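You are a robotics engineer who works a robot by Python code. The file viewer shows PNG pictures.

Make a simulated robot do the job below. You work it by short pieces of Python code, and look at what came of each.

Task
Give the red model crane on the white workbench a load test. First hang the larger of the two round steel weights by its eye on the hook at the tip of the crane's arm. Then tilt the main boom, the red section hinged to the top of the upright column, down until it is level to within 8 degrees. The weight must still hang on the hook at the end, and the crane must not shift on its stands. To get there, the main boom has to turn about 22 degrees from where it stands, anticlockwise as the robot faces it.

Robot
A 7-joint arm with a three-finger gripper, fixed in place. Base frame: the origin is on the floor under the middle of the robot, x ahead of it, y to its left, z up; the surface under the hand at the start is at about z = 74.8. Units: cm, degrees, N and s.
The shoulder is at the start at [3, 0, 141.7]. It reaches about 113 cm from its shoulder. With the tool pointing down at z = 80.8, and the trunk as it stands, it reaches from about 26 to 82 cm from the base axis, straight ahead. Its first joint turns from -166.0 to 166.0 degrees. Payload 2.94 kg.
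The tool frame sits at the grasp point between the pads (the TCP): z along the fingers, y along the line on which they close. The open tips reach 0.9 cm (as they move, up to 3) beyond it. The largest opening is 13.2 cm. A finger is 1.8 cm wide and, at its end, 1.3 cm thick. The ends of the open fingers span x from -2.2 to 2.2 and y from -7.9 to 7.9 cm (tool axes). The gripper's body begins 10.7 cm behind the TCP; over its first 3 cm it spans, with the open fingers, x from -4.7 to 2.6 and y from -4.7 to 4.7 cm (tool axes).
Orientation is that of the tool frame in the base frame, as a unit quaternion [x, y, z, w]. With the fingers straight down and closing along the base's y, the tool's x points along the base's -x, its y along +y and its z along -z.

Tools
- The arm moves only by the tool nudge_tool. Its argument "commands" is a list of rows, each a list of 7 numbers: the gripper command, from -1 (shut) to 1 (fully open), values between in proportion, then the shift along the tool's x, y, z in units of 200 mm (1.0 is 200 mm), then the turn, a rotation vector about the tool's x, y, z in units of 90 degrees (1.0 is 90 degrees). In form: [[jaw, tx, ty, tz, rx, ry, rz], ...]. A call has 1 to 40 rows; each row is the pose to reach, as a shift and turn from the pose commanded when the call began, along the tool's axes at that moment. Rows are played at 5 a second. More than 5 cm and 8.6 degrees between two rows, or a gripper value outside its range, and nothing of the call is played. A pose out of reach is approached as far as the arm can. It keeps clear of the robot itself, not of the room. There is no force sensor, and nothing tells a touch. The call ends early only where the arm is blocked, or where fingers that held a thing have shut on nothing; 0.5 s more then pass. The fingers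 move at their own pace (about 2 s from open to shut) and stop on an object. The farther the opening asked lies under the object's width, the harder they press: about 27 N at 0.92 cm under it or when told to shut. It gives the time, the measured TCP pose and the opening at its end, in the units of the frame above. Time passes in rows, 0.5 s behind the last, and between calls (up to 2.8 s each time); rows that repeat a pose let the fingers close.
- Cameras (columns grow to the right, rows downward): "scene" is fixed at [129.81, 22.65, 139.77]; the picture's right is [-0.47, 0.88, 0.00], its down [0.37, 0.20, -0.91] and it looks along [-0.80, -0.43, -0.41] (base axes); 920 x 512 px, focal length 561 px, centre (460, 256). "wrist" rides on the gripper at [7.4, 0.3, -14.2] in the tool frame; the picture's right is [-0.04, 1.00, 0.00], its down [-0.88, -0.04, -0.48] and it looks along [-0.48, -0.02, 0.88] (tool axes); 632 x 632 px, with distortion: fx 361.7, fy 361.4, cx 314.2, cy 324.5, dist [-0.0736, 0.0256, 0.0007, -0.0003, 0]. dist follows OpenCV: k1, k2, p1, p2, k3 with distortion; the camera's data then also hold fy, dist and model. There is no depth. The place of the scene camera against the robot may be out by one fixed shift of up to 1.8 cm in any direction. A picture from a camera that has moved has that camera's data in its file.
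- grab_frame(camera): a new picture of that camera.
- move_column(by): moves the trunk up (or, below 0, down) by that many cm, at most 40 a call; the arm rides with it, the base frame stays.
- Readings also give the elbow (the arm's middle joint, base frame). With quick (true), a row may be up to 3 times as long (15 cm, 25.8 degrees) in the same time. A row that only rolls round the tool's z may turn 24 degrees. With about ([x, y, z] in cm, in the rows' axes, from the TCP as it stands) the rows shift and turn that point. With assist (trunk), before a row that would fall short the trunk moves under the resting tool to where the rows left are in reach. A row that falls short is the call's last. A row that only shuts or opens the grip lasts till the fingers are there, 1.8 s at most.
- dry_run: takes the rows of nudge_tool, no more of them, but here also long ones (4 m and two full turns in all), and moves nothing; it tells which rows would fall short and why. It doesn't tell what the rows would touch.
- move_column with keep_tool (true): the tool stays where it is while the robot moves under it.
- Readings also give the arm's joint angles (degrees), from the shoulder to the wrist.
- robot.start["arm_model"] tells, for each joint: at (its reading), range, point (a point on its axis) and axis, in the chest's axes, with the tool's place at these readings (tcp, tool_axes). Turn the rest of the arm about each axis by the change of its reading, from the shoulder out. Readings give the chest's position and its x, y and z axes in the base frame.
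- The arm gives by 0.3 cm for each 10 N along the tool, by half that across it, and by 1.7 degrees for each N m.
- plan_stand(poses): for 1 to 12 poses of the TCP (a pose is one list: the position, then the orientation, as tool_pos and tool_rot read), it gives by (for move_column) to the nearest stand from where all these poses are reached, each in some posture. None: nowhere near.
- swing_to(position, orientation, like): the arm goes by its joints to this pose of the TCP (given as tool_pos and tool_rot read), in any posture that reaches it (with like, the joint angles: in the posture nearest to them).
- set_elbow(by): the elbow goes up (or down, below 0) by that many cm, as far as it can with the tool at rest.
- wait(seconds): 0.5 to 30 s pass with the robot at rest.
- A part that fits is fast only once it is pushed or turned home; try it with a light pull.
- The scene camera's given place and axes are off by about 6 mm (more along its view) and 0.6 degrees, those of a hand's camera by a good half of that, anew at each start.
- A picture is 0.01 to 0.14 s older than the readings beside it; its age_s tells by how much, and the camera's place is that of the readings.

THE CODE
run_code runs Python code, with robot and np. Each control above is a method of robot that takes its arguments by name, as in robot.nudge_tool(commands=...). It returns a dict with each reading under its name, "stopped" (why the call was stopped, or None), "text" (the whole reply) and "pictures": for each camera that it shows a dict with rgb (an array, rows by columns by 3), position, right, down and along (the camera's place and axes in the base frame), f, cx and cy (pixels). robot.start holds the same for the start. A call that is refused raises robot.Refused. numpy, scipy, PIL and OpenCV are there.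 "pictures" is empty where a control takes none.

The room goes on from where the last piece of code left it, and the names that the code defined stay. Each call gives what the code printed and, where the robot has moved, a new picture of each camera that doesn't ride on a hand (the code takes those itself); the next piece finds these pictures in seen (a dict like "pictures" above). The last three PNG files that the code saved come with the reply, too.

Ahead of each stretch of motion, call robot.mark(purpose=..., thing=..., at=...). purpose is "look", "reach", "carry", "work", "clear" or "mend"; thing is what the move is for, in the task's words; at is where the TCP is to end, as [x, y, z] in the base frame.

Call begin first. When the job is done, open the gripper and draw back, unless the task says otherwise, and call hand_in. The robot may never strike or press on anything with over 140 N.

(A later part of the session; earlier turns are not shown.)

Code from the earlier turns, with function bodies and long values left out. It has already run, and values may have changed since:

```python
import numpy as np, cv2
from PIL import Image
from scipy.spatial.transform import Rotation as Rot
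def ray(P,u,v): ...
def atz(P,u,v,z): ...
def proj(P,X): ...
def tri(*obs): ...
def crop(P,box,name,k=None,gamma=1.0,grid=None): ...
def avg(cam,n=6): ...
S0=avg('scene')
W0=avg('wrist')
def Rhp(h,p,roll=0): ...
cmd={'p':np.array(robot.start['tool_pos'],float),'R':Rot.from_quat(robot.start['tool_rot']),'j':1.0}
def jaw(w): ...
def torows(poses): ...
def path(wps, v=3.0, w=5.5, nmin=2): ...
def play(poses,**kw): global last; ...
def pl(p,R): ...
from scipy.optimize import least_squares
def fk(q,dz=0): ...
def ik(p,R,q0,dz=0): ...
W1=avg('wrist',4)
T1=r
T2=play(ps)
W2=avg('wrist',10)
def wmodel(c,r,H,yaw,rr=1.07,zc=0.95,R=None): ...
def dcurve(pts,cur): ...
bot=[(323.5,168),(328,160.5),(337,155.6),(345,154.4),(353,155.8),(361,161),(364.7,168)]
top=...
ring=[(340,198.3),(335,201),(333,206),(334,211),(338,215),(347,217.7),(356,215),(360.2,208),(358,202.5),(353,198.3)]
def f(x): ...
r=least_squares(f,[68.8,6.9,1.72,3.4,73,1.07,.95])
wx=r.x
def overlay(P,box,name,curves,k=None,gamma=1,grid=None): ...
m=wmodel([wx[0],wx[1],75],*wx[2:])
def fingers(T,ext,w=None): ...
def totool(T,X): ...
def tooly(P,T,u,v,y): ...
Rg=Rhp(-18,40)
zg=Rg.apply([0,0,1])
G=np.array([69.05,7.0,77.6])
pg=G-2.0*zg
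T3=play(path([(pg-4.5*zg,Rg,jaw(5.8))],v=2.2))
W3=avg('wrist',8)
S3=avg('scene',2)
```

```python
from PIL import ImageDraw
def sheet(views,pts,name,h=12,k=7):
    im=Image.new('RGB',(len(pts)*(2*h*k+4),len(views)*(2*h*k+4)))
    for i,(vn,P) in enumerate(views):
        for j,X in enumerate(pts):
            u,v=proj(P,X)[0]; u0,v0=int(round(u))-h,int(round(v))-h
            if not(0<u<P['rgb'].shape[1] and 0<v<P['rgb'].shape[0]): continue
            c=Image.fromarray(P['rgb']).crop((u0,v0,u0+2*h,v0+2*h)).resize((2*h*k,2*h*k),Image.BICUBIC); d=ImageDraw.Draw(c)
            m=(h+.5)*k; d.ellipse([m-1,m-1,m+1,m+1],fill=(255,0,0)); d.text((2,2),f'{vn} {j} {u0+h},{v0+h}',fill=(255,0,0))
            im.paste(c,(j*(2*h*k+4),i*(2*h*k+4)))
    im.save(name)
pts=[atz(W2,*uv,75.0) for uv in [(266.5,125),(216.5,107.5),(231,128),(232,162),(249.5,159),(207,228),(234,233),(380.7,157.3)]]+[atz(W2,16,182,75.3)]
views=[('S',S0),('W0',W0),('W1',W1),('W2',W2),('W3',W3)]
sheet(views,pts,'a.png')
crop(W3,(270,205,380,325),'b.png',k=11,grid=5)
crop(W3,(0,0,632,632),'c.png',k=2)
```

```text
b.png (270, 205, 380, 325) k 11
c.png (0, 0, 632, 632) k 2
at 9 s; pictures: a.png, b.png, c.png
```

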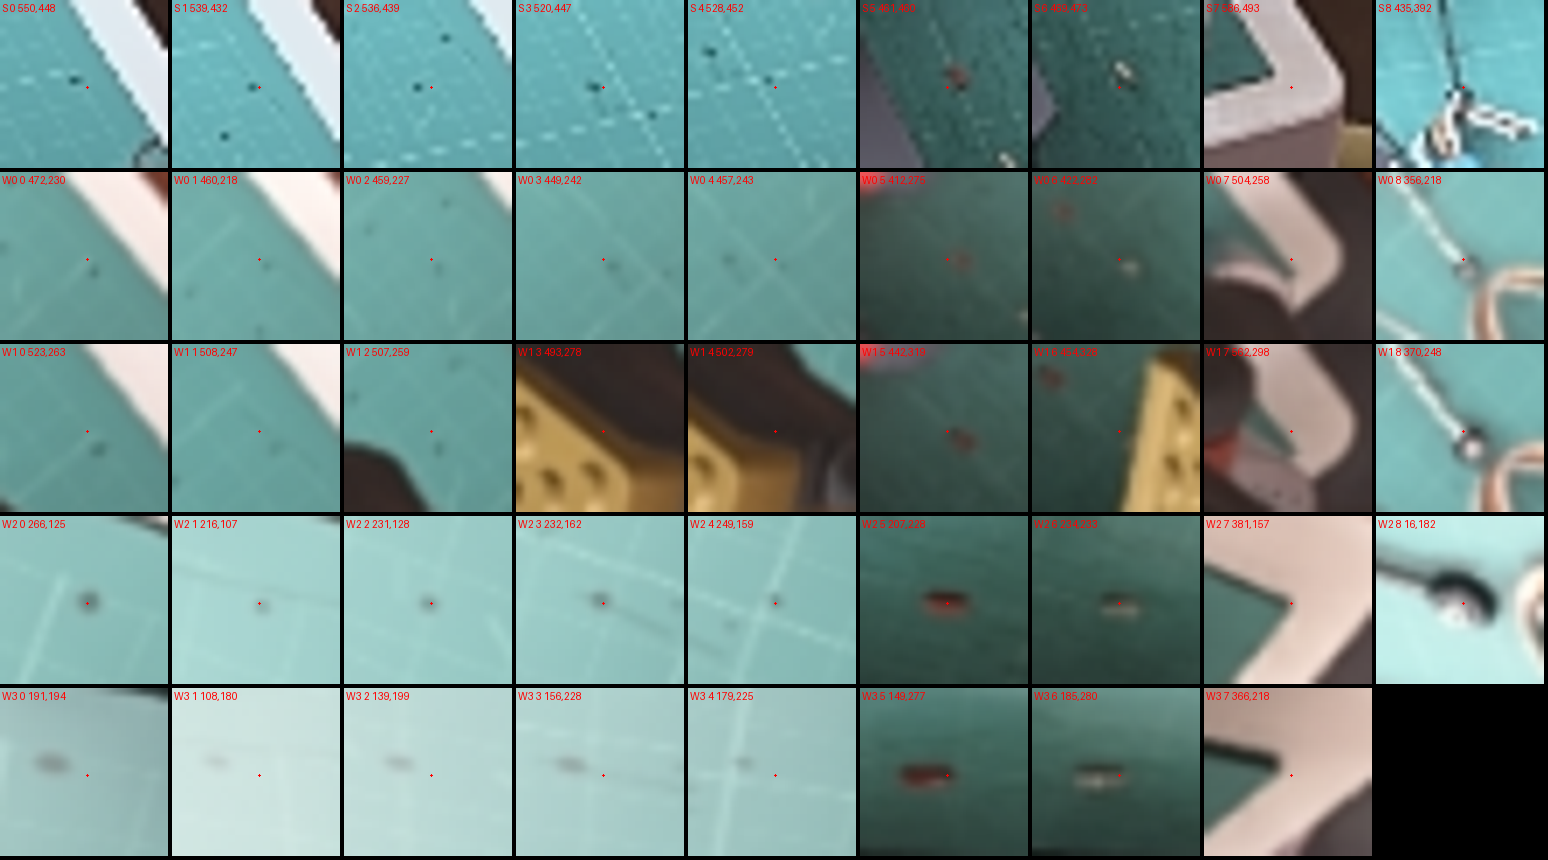

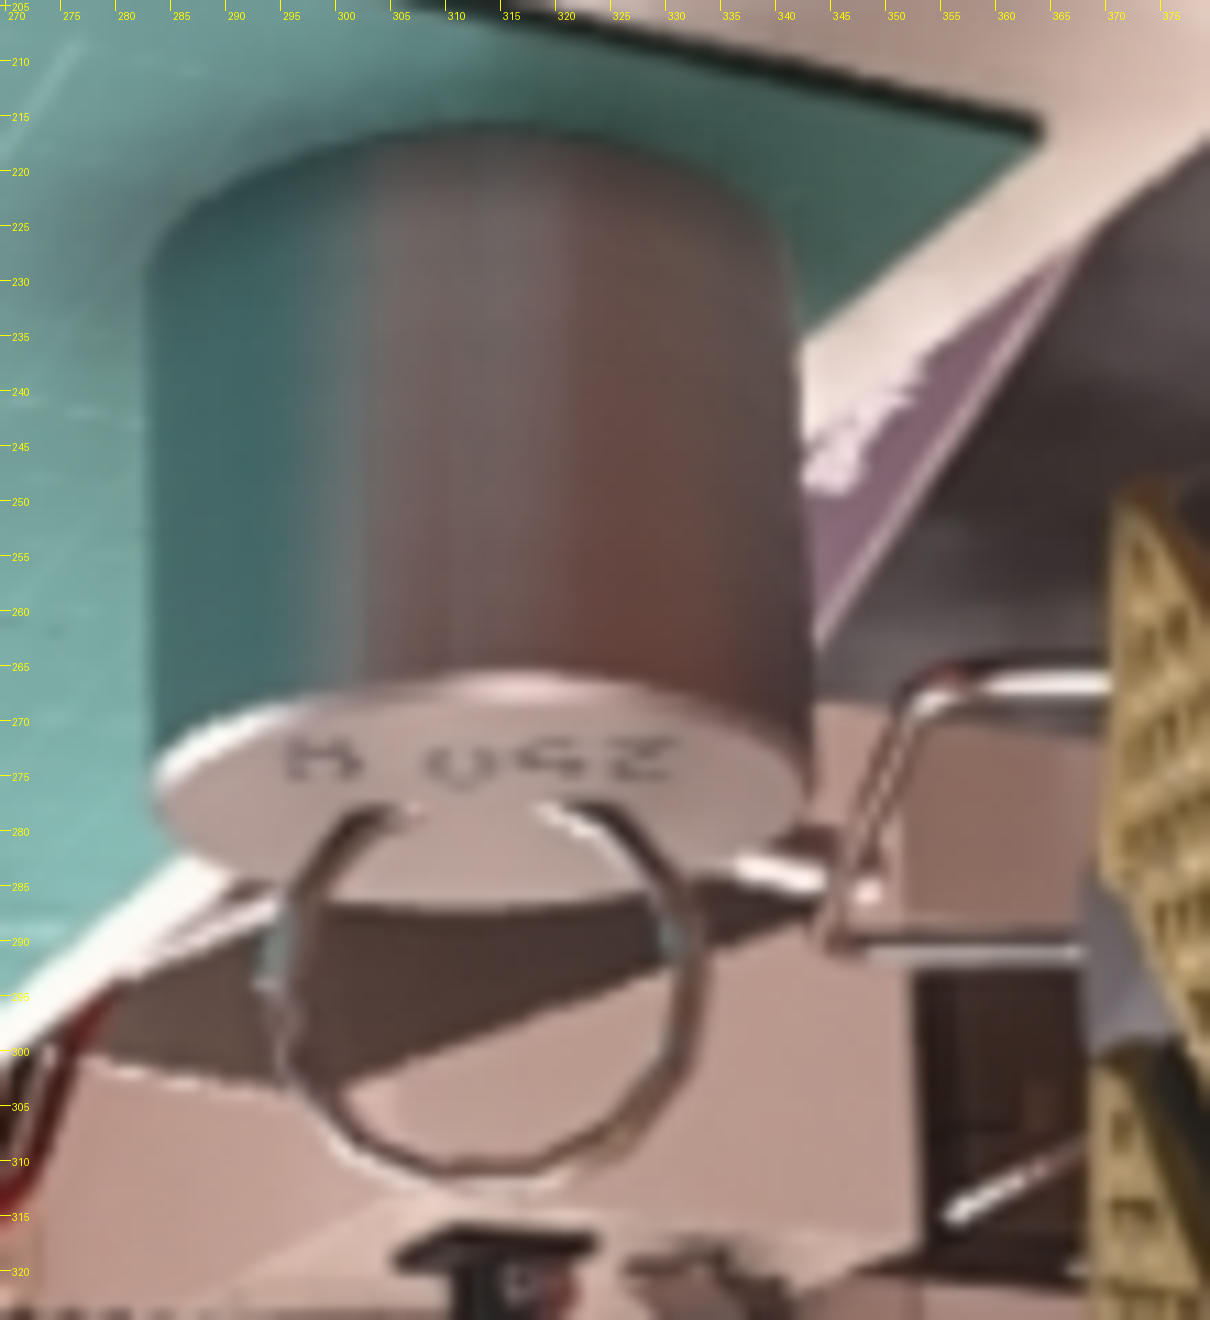

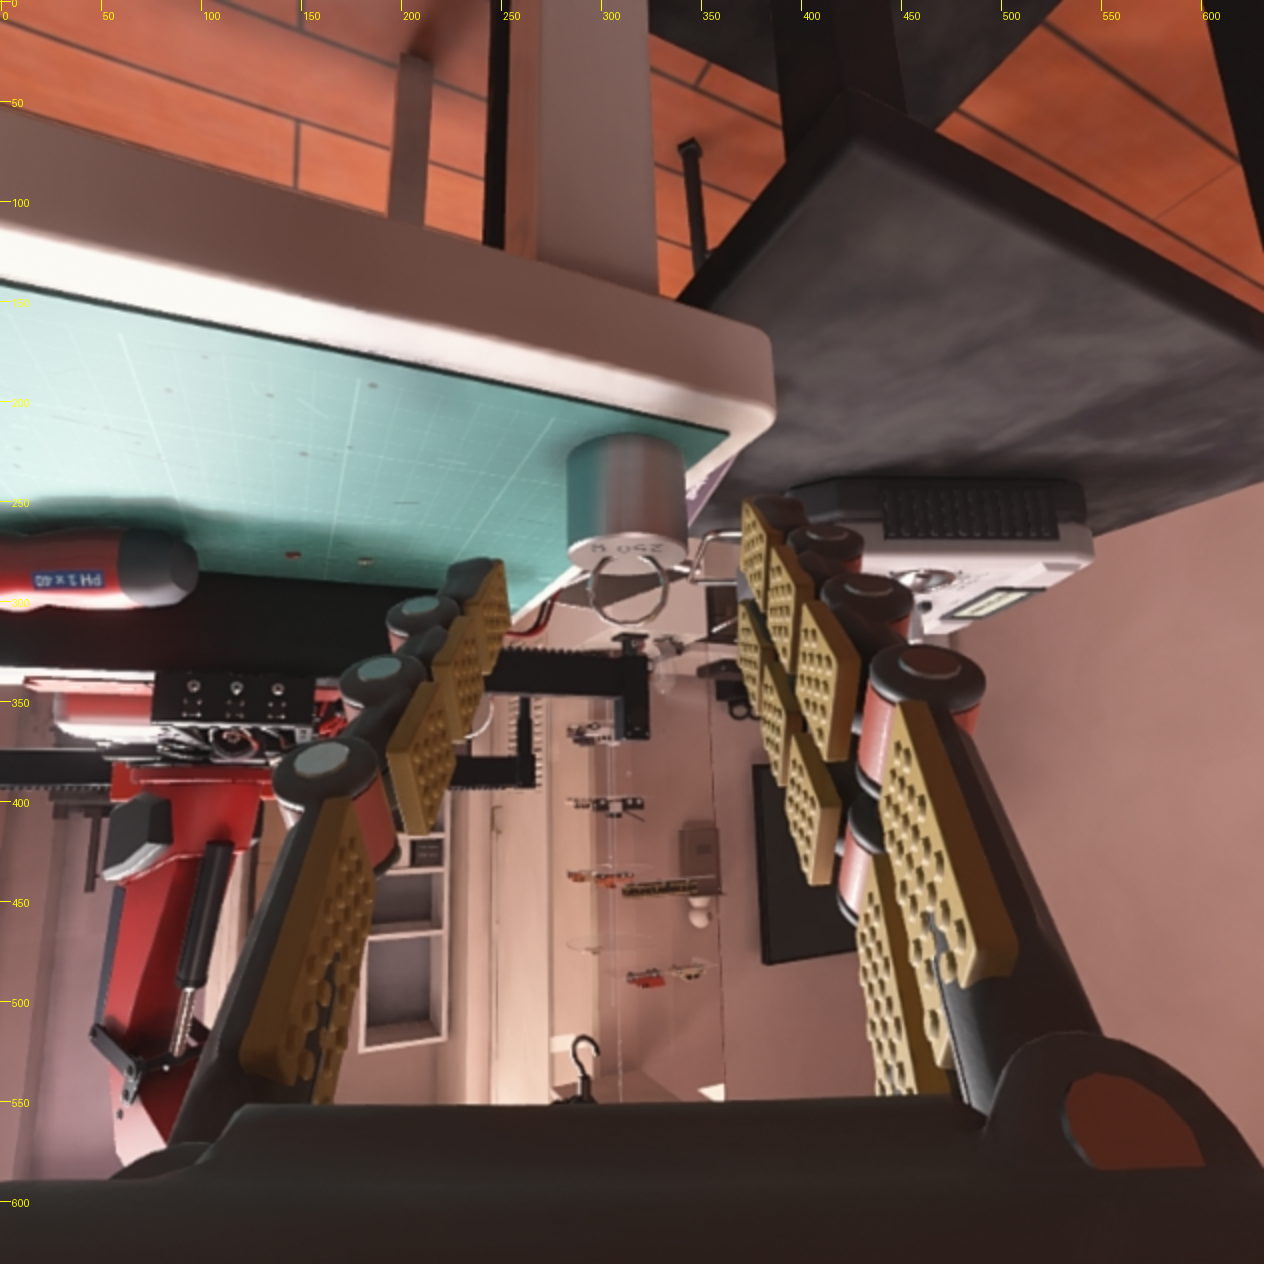

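```python
crop(W3,(270,505,315,555),'a.png',k=16,grid=5,gamma=.8)
V={'S':S0,'W0':W0,'W1':W1,'W2':W2,'W3':W3}
OBS={
'm0':{'S':(548.1,447),'W0':(473,231.7),'W1':(524.6,265.6),'W2':(266.2,124.8),'W3':(186,192.3)},
'm1':{'S':(538,432),'W0':(461,218.8),'W1':(510.3,249),'W2':(216.5,107.4),'W3':(102,178.1)},
'm2':{'S':(534,439),'W0':(460,228.4),'W1':(508,261.4),'W2':(230.8,128),'W3':(134.5,197.3)},
'm3':{'S':(518.7,447),'W0':(450.4,243),'W2':(231.6,161.6),'W3':(151.4,226.5)},
'm4':{'S':(527,451),'W2':(249.1,158.7),'W3':(174.5,223.3)},
's5':{'S':(462.5,458.6),'W0':(414,275.2),'W1':(444.1,320.2),'W2':(206.9,228.3),'W3':(146,277.3)},
's6':{'S':(469.5,471),'W0':(423.5,283),'W2':(234.2,233.6),'W3':(182.3,280.4)},
'm7':{'S':(583.6,491.1),'W2':(380.8,157.5),'W3':(364.3,217.2)},
'b1':{'S':(255.5,298.3),'W0':(306.5,445)},'b2':{'S':(331.5,273.5),'W0':(389.5,461.5)},'b3':{'S':(345.7,260.5),'W0':(386.5,442.5)},
'drill':{'S':(347.7,325),'W0':(211,182),'W1':(170,201)},
'top':{'S':(562.7,468.3),'W2':(345.7,196.3),'W3':(313.3,277)},
'rtop':{'W2':(347,217.7),'W3':(313.5,311.6)},
'hb':{'S':(500,403.3),'W2':(320.7,427.6),'W3':(292,518)},
'ht':{'S':(504.4,400.8),'W2':(326.2,432.7),'W3':(298.2,524.3)},
}
def corr(P,x):
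    A=np.stack([P['right'],P['down'],P['along']],1); B=A@Rot.from_rotvec(x[3:6],degrees=True).as_matrix()
    Q=dict(P); Q.update(position=P['position']+A@x[:3],right=B[:,0],down=B[:,1],along=B[:,2]); return Q
def tw(T,x): return Rot.from_quat(T['tool_rot']).apply(x)+np.array(T['tool_pos'])
def BA():
    names=list(OBS); X0=np.array([tri(*[(V[v],*uv) for v,uv in OBS[n].items()])[0] for n in names])
    wn=[v for v in V if v!='S']
    def f(x):
        cs,cw=x[:6],x[6:12]; X=x[13:13+3*len(names)].reshape(-1,3); E=x[13+3*len(names):].reshape(-1,6)
        Q={'S':corr(S0,cs)}; Q.update({v:corr(V[v],cw+E[i]) for i,v in enumerate(wn)})
        r=[cs/[1,1,1.2,.5,.5,.5],cw/[.25,.25,.35,.3,.3,.3],(E/[.04,.04,.04,.08,.08,.08]).ravel(),[(x[12]-74.95)/.25]]
        for n,p in zip(names,X):
            for v,uv in OBS[n].items(): r.append((proj(Q[v],p)[0]-uv)/.5)
            if n[0]=='m': r.append([(p[2]-x[12])/.02])
        r.append((proj(Q['S'],tw(robot.start,[0,-6.7,.85]))[0]-(374,68.3))/1.0)
        r.append((proj(Q['S'],tw(robot.start,[-2.2,6.7,.85]))[0]-(437.7,73.2))/1.0)
        return np.concatenate(r)
    r=least_squares(f,np.r_[np.zeros(12),75,X0.ravel(),np.zeros(6*len(wn))],loss='soft_l1')
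    print('cs',r.x[:6].round(2),'cw',r.x[6:12].round(2),'mat',r.x[12].round(2),'rms',np.sqrt((r.fun**2).mean()).round(2),np.abs(r.fun).max().round(1),r.fun[-4:].round(1))
    PT=dict(zip(names,r.x[13:13+3*len(names)].reshape(-1,3)))
    for n in names: print(n,PT[n].round(2))
    return r.x[:6],r.x[6:12],PT
cs,cw,PT=BA()
W3c=corr(W3,cw); Sc=corr(S0,cs)
for nm,a,b in [('thumb lo',(561.5,438.5),(250.5,279.5)),('thumb up',(558,436),(255,313)),('upper',(588,453.5),(367.5,333))]:
    X,e=tri((Sc,*a),(W3c,*b)); print(nm,totool(T3,X).round(2),e)
for uv in [(371,249),(369.5,284),(369,301),(367.5,333)]: print(tooly(W3c,T3,*uv,2.95))
```

```text
a.png (270, 505, 315, 555) k 16
cs [-0.19  0.42 -1.19  0.35  0.33  0.47] cw [ 0.25 -0.16  0.59 -0.03 -0.1  -0.13] mat 74.92 rms 0.41 1.7 [0.2 0.1 0.5 0.3]
m0 [62.91  2.8  74.92]
m1 [60.37  0.09 74.93]
m2 [62.22  0.16 74.92]
m3 [65.04 -1.41 74.92]
m4 [65.28  0.09 74.92]
s5 [71.58 -8.2  75.05]
s6 [73.39 -6.01 75.07]
m7 [68.93 10.43 74.92]
b1 [ 86.78 -30.41 105.32]
b2 [ 84.87 -18.8  110.63]
b3 [ 81.18 -19.5  110.67]
drill [ 51.42 -46.11  77.93]
top [69.17  7.14 77.98]
rtop [69.23  7.08 80.09]
hb [79.3   1.17 94.78]
ht [79.26  1.71 95.25]
thumb lo [ 1.   -2.89  2.83] [0.03, 0.03]
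thumb up [-0.82 -2.83  2.86] [0.04, 0.04]
upper [-2.22  2.96  2.83] [0.05, 0.05]
[2.32 2.95 2.75]
[0.5  2.95 2.91]
[-0.43  2.95  2.91]
[-2.39  2.95  3.09]
at 9 s; pictures: a.png
```

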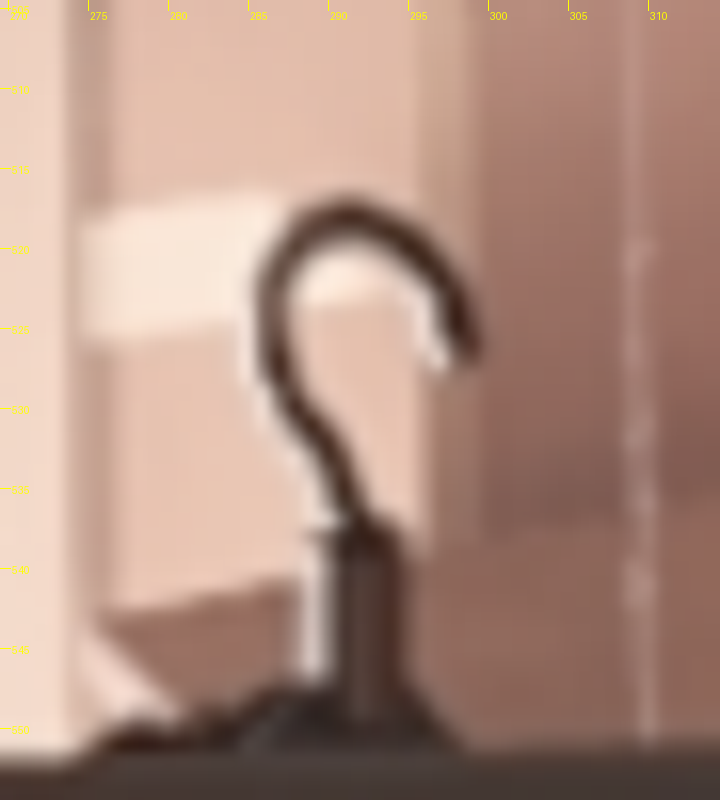

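```python
OBS['ht']['W3']=(298,526.3); OBS['hb']['W3']=(291.5,518.5); OBS['hs']={'S':(499.6,393.3),'W2':(320.3,444),'W3':(291.6,537.8)}
G=np.array([69.19,7.1,77.43]); pg=G-2.05*zg-np.array([-0.07,0.05,0.0])
robot.mark(purpose='reach',thing='larger round steel weight',at=pg.round(1).tolist())
ps=path([(pg,Rg,jaw(5.2))],v=0.8)+[(pg,Rg,-1.0)]
T4=play(ps)
W4=avg('wrist',8); S4=avg('scene',2)
crop(W4,(220,200,420,400),'a.png',k=6)
crop(S4,(520,410,630,510),'b.png',k=10)
```

```text
clock: 11.8
tool_pos: [67.64, 7.6, 78.78]
tool_rot: [0.142, 0.894, -0.07, 0.418]
grip_width: 3.59
joint angles: [-17.3, 19.0, 85.6, 53.9, -128.0, 34.7, 157.9]
elbow: [29.54, 8.31, 133.11]
joints allow a turn about the tool's z of: [20.0, -350.0]
trunk travel left (down, up): [-28.1, 25.9]
chest position: [0.6, 0.13, 121.61]
chest axes: [[1.0, -0.0001, -0.0046], [0.0001, 1.0, -0.0018], [0.0046, 0.0018, 1.0]]
err [-0.13  0.06  0.03] [-0.41 -0.05 -0.22]
sd 3.295648454382433
sd 0.40009411798007244
a.png (220, 200, 420, 400) k 6
b.png (520, 410, 630, 510) k 10
at 12 s; pictures: scene, a.png, b.png
```

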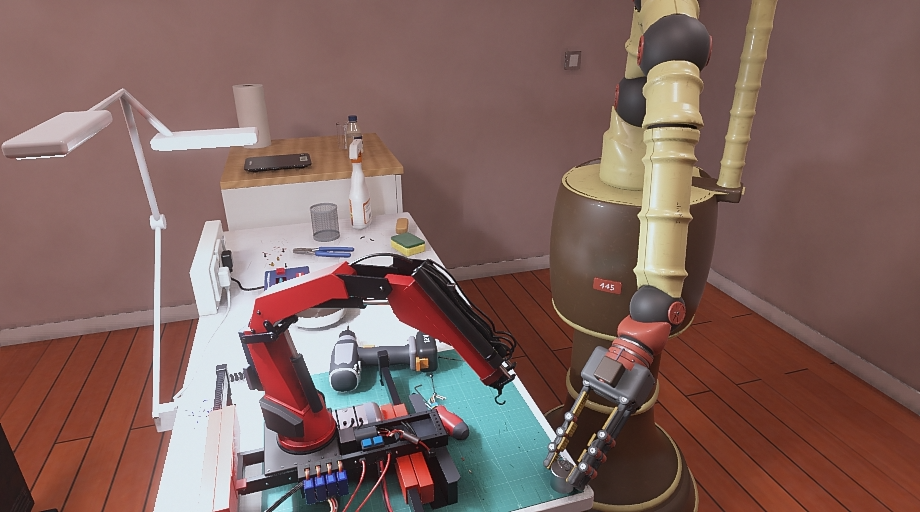

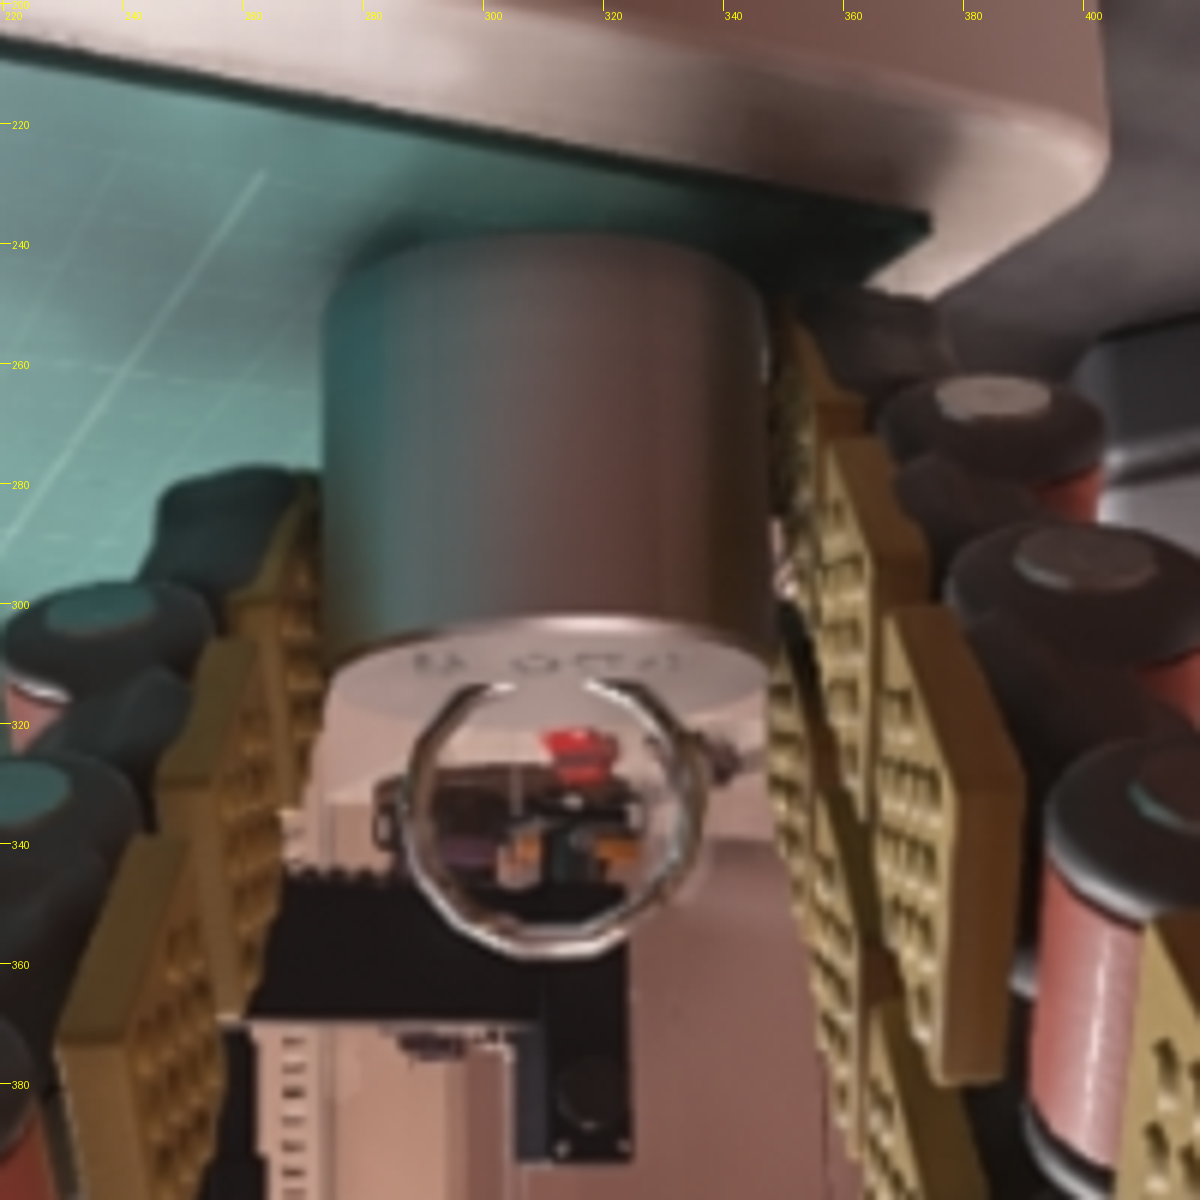

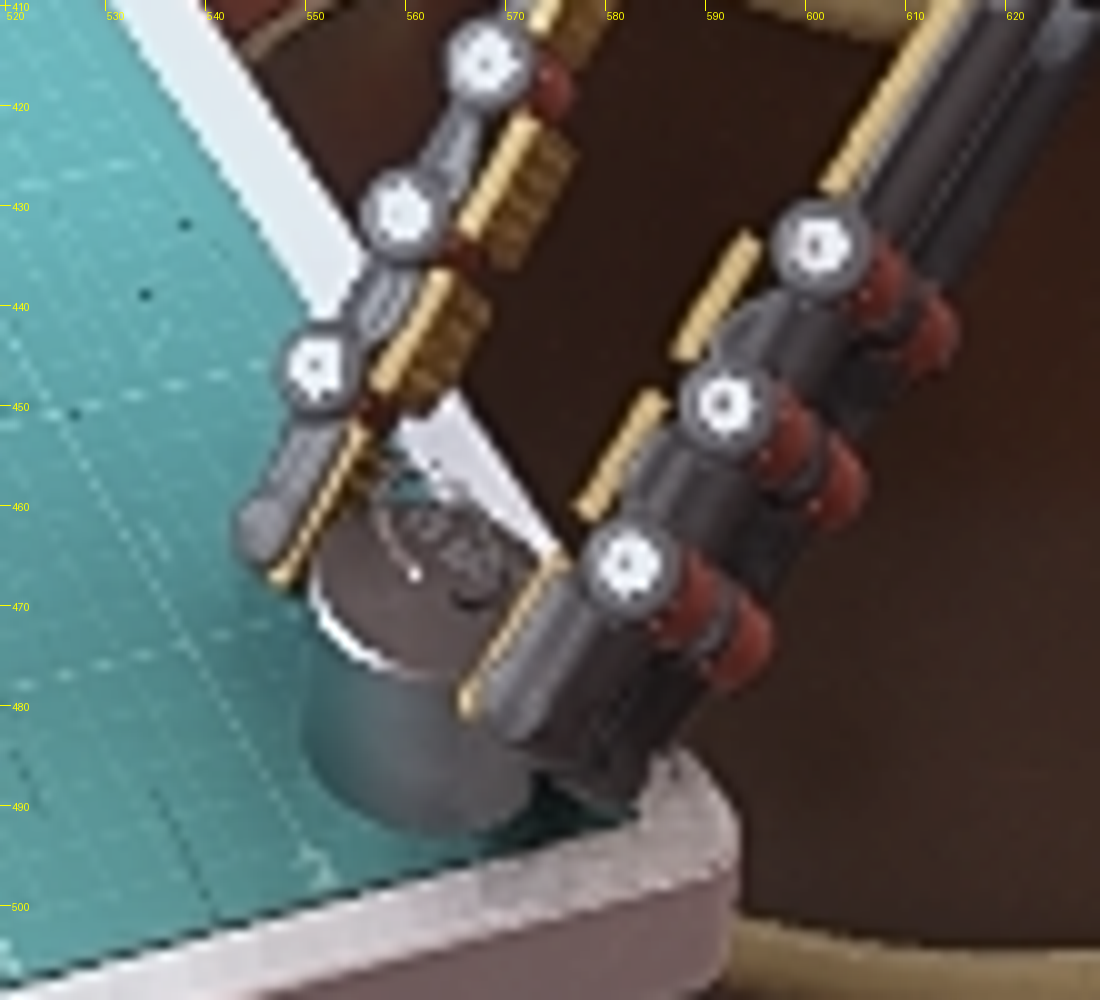

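```python
cs,cw,PT=BA(); Sc=corr(S0,cs)
W4c=corr(W4,cw); print(proj(W4c,PT['rtop']),proj(W4c,PT['top']))
o,d=ray(W4c,311.5,356.7); rt=o+d*((PT['rtop']-o)@d); rt_t=totool(T4,rt); print(rt,rt_t)
Rh=Rhp(-80,40); U=np.array([np.cos(np.radians(100)),np.sin(np.radians(100)),0]); N=np.array([U[1],-U[0],0]); Z=np.array([0,0,1.])
HB=PT['hb']
def tcp_for(ring): return ring-Rh.apply(rt_t)
p5=tcp_for(HB+3.0*U+1.0*Z)
ps=path([(pg+[0,0,4],Rg,-1),([74,9.5,90],Rhp(-56,40),-1),(p5,Rh,-1)],v=1.8,w=4.5)
print(len(ps),p5,robot.dry_run(commands=torows(ps))['text'])
robot.mark(purpose='carry',thing='larger round steel weight to the hook',at=tcp_for(HB+0.2*Z).round(1).tolist())
T5=play(ps)
W5=avg('wrist',8); S5=avg('scene',2); W5c=corr(W5,cw); S5c=corr(S5,cs)
marks=[np.array([PT['hb'],PT['ht'],PT['hs'],tw(T5,rt_t)])]
overlay(W5c,(220,220,420,420),'a.png',marks,k=6)
overlay(S5c,(470,360,580,460),'b.png',marks,k=10)
```

```text
cs [-0.1   0.26 -1.17  0.26  0.26  0.5 ] cw [ 0.2  -0.16  0.57  0.03 -0.13 -0.11] mat 74.88 rms 0.37 1.6 [0.2 0.1 0.4 0.3]
m0 [62.88  2.75 74.88]
m1 [6.033e+01 4.000e-02 7.489e+01]
m2 [62.18  0.11 74.88]
m3 [65.   -1.46 74.88]
m4 [6.524e+01 4.000e-02 7.488e+01]
s5 [71.54 -8.26 74.99]
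s6 [73.35 -6.07 75.02]
m7 [68.9  10.38 74.88]
b1 [ 86.71 -30.48 105.33]
b2 [ 84.78 -18.86 110.64]
b3 [ 81.1  -19.56 110.69]
drill [ 51.37 -46.21  77.85]
top [69.12  7.09 77.95]
rtop [69.22  7.03 80.04]
hb [79.21  1.11 94.74]
ht [79.13  1.67 95.27]
hs [79.21  1.05 96.23]
[[309.72463518 356.72430215]] [[309.21720871 312.12523087]]
[69.24917695  7.10222755 80.04251164] [-2.04831952  0.02227941  0.48482397]
16 [78.37025091  5.72076493 94.48635371] every row is in reach
clock: 15.5
tool_pos: [78.24, 5.88, 94.45]
tool_rot: [0.581, 0.694, -0.275, 0.325]
grip_width: 3.59
joint angles: [-20.0, 49.9, 37.5, 38.2, -51.8, 74.7, 124.2]
elbow: [40.35, 13.68, 133.27]
joints allow a turn about the tool's z of: [50.0, -300.0]
trunk travel left (down, up): [-28.1, 25.9]
chest position: [0.93, 0.35, 121.57]
chest axes: [[1.0, 0.0, -0.007], [0.0, 1.0, -0.0028], [0.007, 0.0028, 1.0]]
err [-0.13  0.16 -0.04] [-0.42  0.16  0.02]
sd 4.835950445806873
sd 0.4000891644021739
a.png (220, 220, 420, 420) k 6
b.png (470, 360, 580, 460) k 10
at 15 s; pictures: scene, a.png, b.png
```

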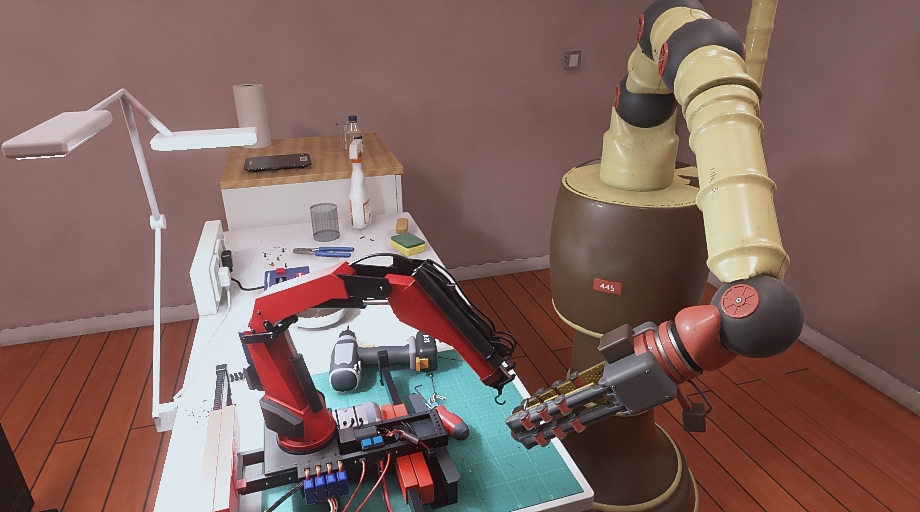

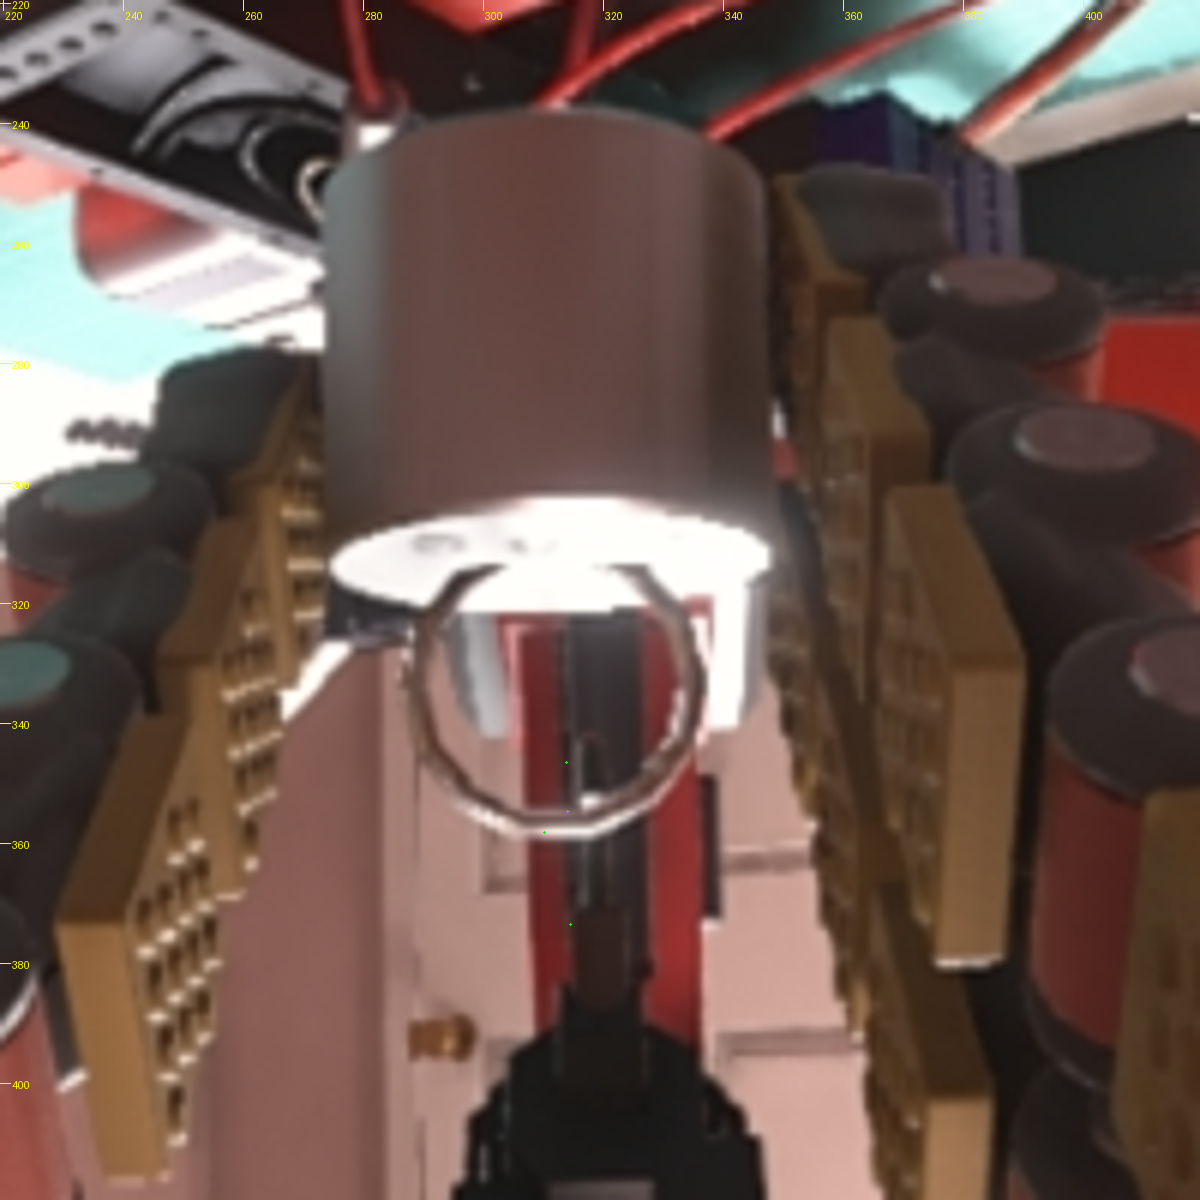

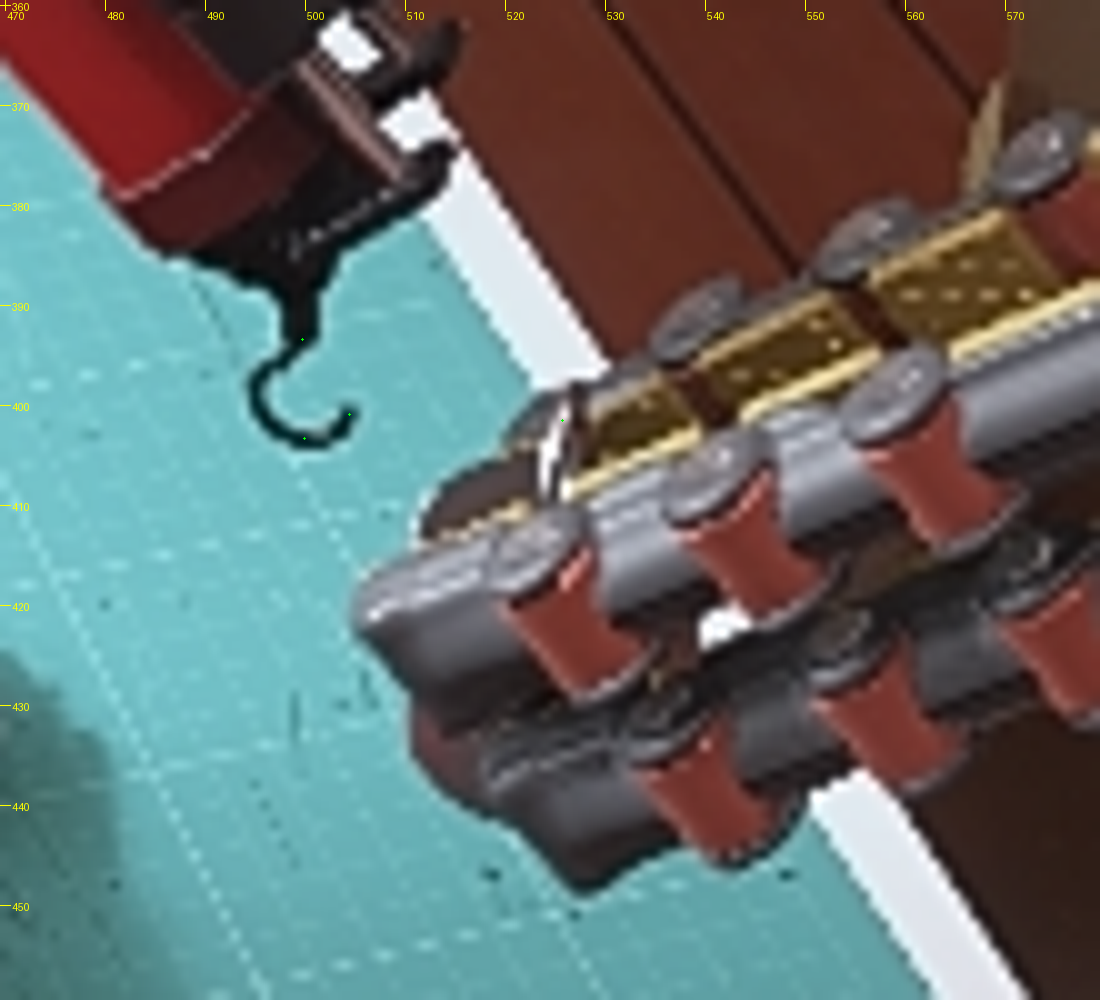

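```python
W5=avg('wrist',12); W5c=corr(W5,cw)
overlay(W5c,(280,305,350,395),'a.png',marks,k=14,gamma=.6,grid=5)
crop(W5c,(0,0,632,632),'b.png',k=2,gamma=.7)
print(proj(W5c,marks[0]),tw(T5,rt_t))
print(W5['position'],totool(T5,W5['position']),totool(T4,W4['position']))
for T,W in ((T4,W4),(T5,W5),(T3,W3)): print(Rot.from_quat(T['tool_rot']).inv().apply(W['along']))
```

```text
sd 4.231653836961479
a.png (280, 305, 350, 395) k 14
b.png (0, 0, 632, 632) k 2
[[313.85032938 346.62640083]
 [314.16367891 354.78043736]
 [314.50783069 373.53770384]
 [310.26122797 358.19083006]] [78.55924713  4.23077931 95.71858815]
[75.99 21.41 97.75] [  7.45802935   0.47315775 -14.18757625] [  7.34697929   0.36114928 -14.09259261]
[-0.47608906 -0.01891062  0.879238  ]
[-0.47461403 -0.02164833  0.87991059]
[-0.4756024  -0.02157274  0.87936262]
at 15 s; pictures: a.png, b.png
```

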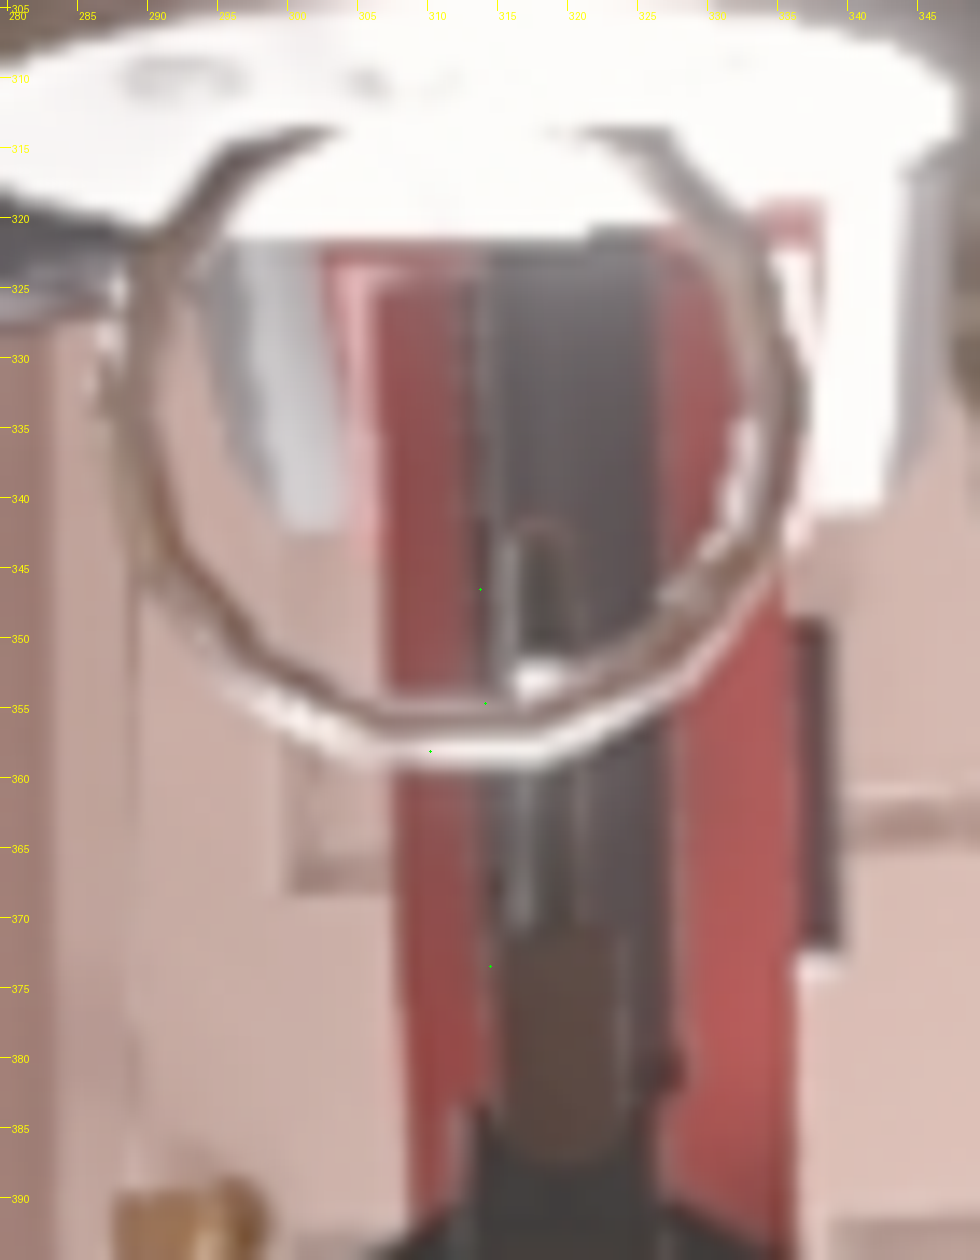

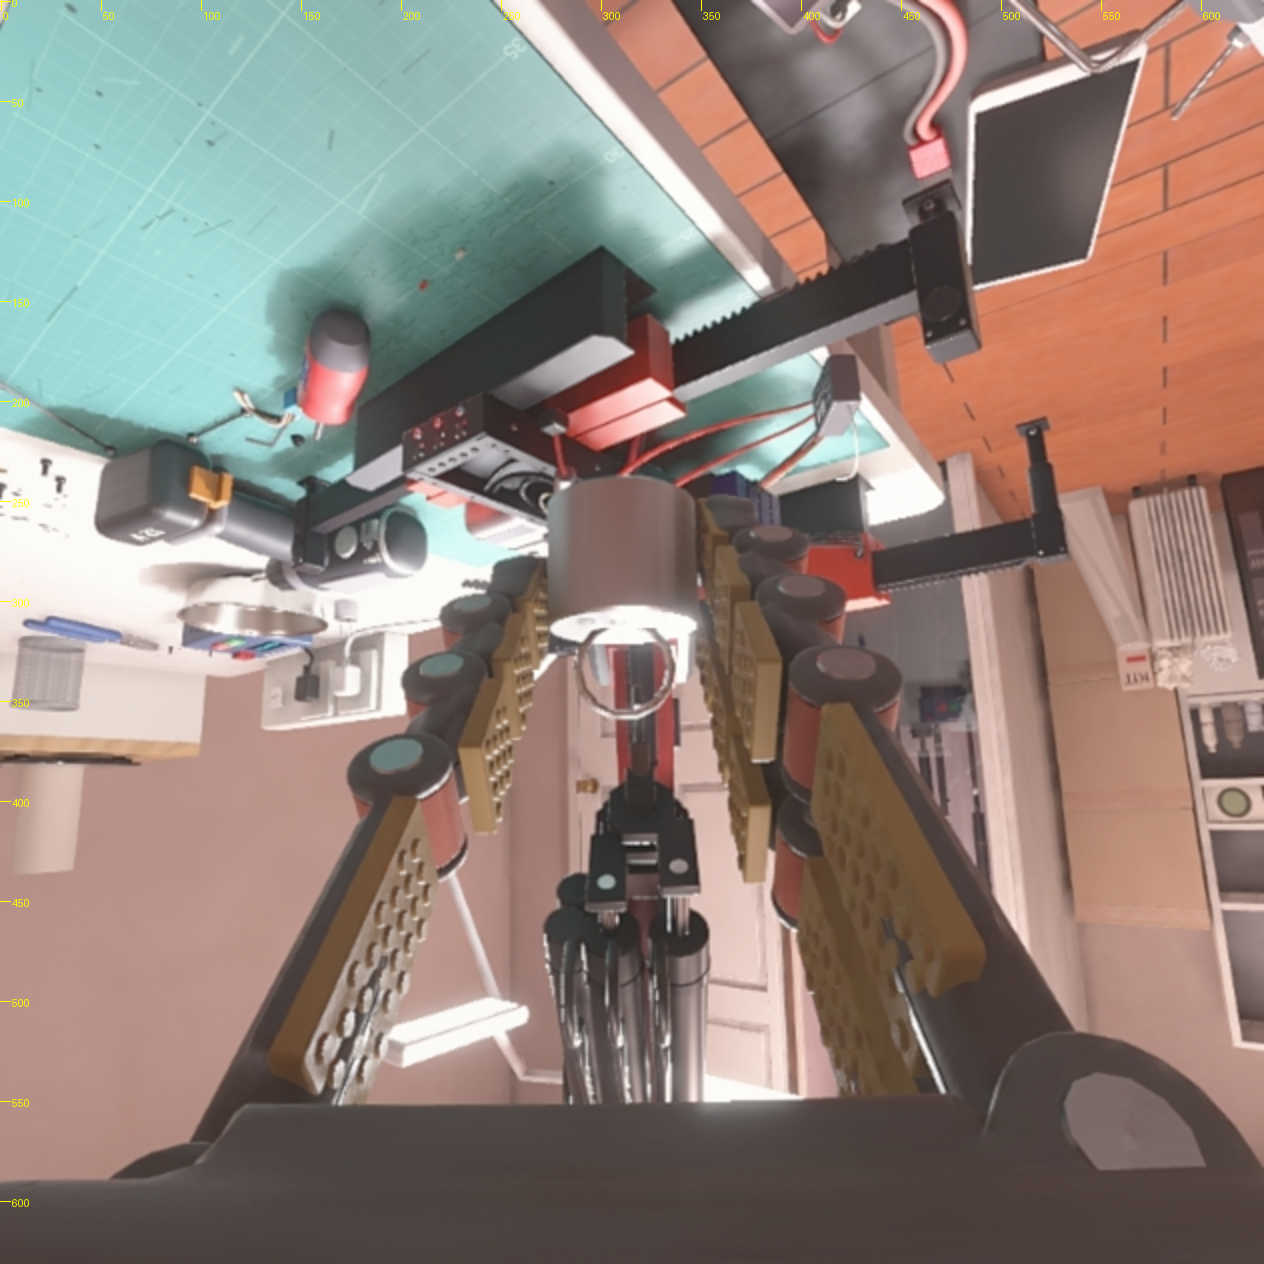

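```python
hb,e=tri((S5c,500,403.3),(W5c,318,343.5)); print(hb,e)
ht,e=tri((S5c,504.4,400.8),(W5c,318,353)); print(ht,e)
hs,e=tri((S5c,499.6,393.3),(W5c,319.3,371)); print(hs,e)
rt,e=tri((S5c,526.3,400.6),(W5c,312,356.7)); print(rt,e)
B=np.stack([U,N,Z])
print(B@(rt-hb),B@(ht-hb),B@(hs-hb))
```

```text
[79.35  1.18 94.69] [0.14, 0.14]
[79.27  1.72 95.26] [0.11, 0.11]
[79.39  1.09 96.21] [0.14, 0.14]
[78.57  4.3  95.74] [0.11, 0.11]
[ 3.20804577 -0.22636773  1.05      ] [0.54568804 0.0149854  0.57      ] [-0.09557862  0.02376397  1.52      ]
at 15 s; pictures: none, as the robot has not moved
```

```python
base=cmd['p']+(hb-rt)   # commanded TCP for eye top at the hook's bottom centre line
def at(u,z,n=0): return base+u*U+z*Z+n*N
robot.mark(purpose='carry',thing='larger round steel weight onto the hook',at=at(0,.3).round(1).tolist())
uz=[(2.8,1.06,-.12),(2.2,1.08,-.03),(1.55,1.08,0),(1.0,1.08,0),(.58,1.07,0),(.27,1.0,0),(.08,.85,0),(.02,.62,0),(0,.43,0),(0,.32,0)]
T6=play([(at(*a),Rh,-1) for a in uz])
W6=avg('wrist',12); S6=avg('scene',2); W6c=corr(W6,cw); S6c=corr(S6,cs)
crop(W6c,(280,305,350,395),'a.png',k=13,gamma=.6,grid=5)
crop(S6c,(475,375,530,425),'b.png',k=20,gamma=.6,grid=5)
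```

```text
clock: 17.6
tool_pos: [79.07, 2.72, 93.98]
tool_rot: [0.581, 0.693, -0.275, 0.325]
grip_width: 3.59
joint angles: [-17.6, 49.8, 38.0, 38.6, -53.2, 72.6, 123.6]
elbow: [40.86, 12.02, 132.71]
joints allow a turn about the tool's z of: [50.0, -300.0]
trunk travel left (down, up): [-28.1, 25.9]
chest position: [0.91, 0.32, 121.58]
chest axes: [[1.0, 0.0, -0.0068], [0.0, 1.0, -0.0025], [0.0068, 0.0025, 1.0]]
err [-0.08  0.12  0.22] [-0.45  0.13 -0.05]
sd 3.479310897068577
sd 0.40040371659873186
a.png (280, 305, 350, 395) k 13
b.png (475, 375, 530, 425) k 20
at 18 s; pictures: scene, a.png, b.png
```

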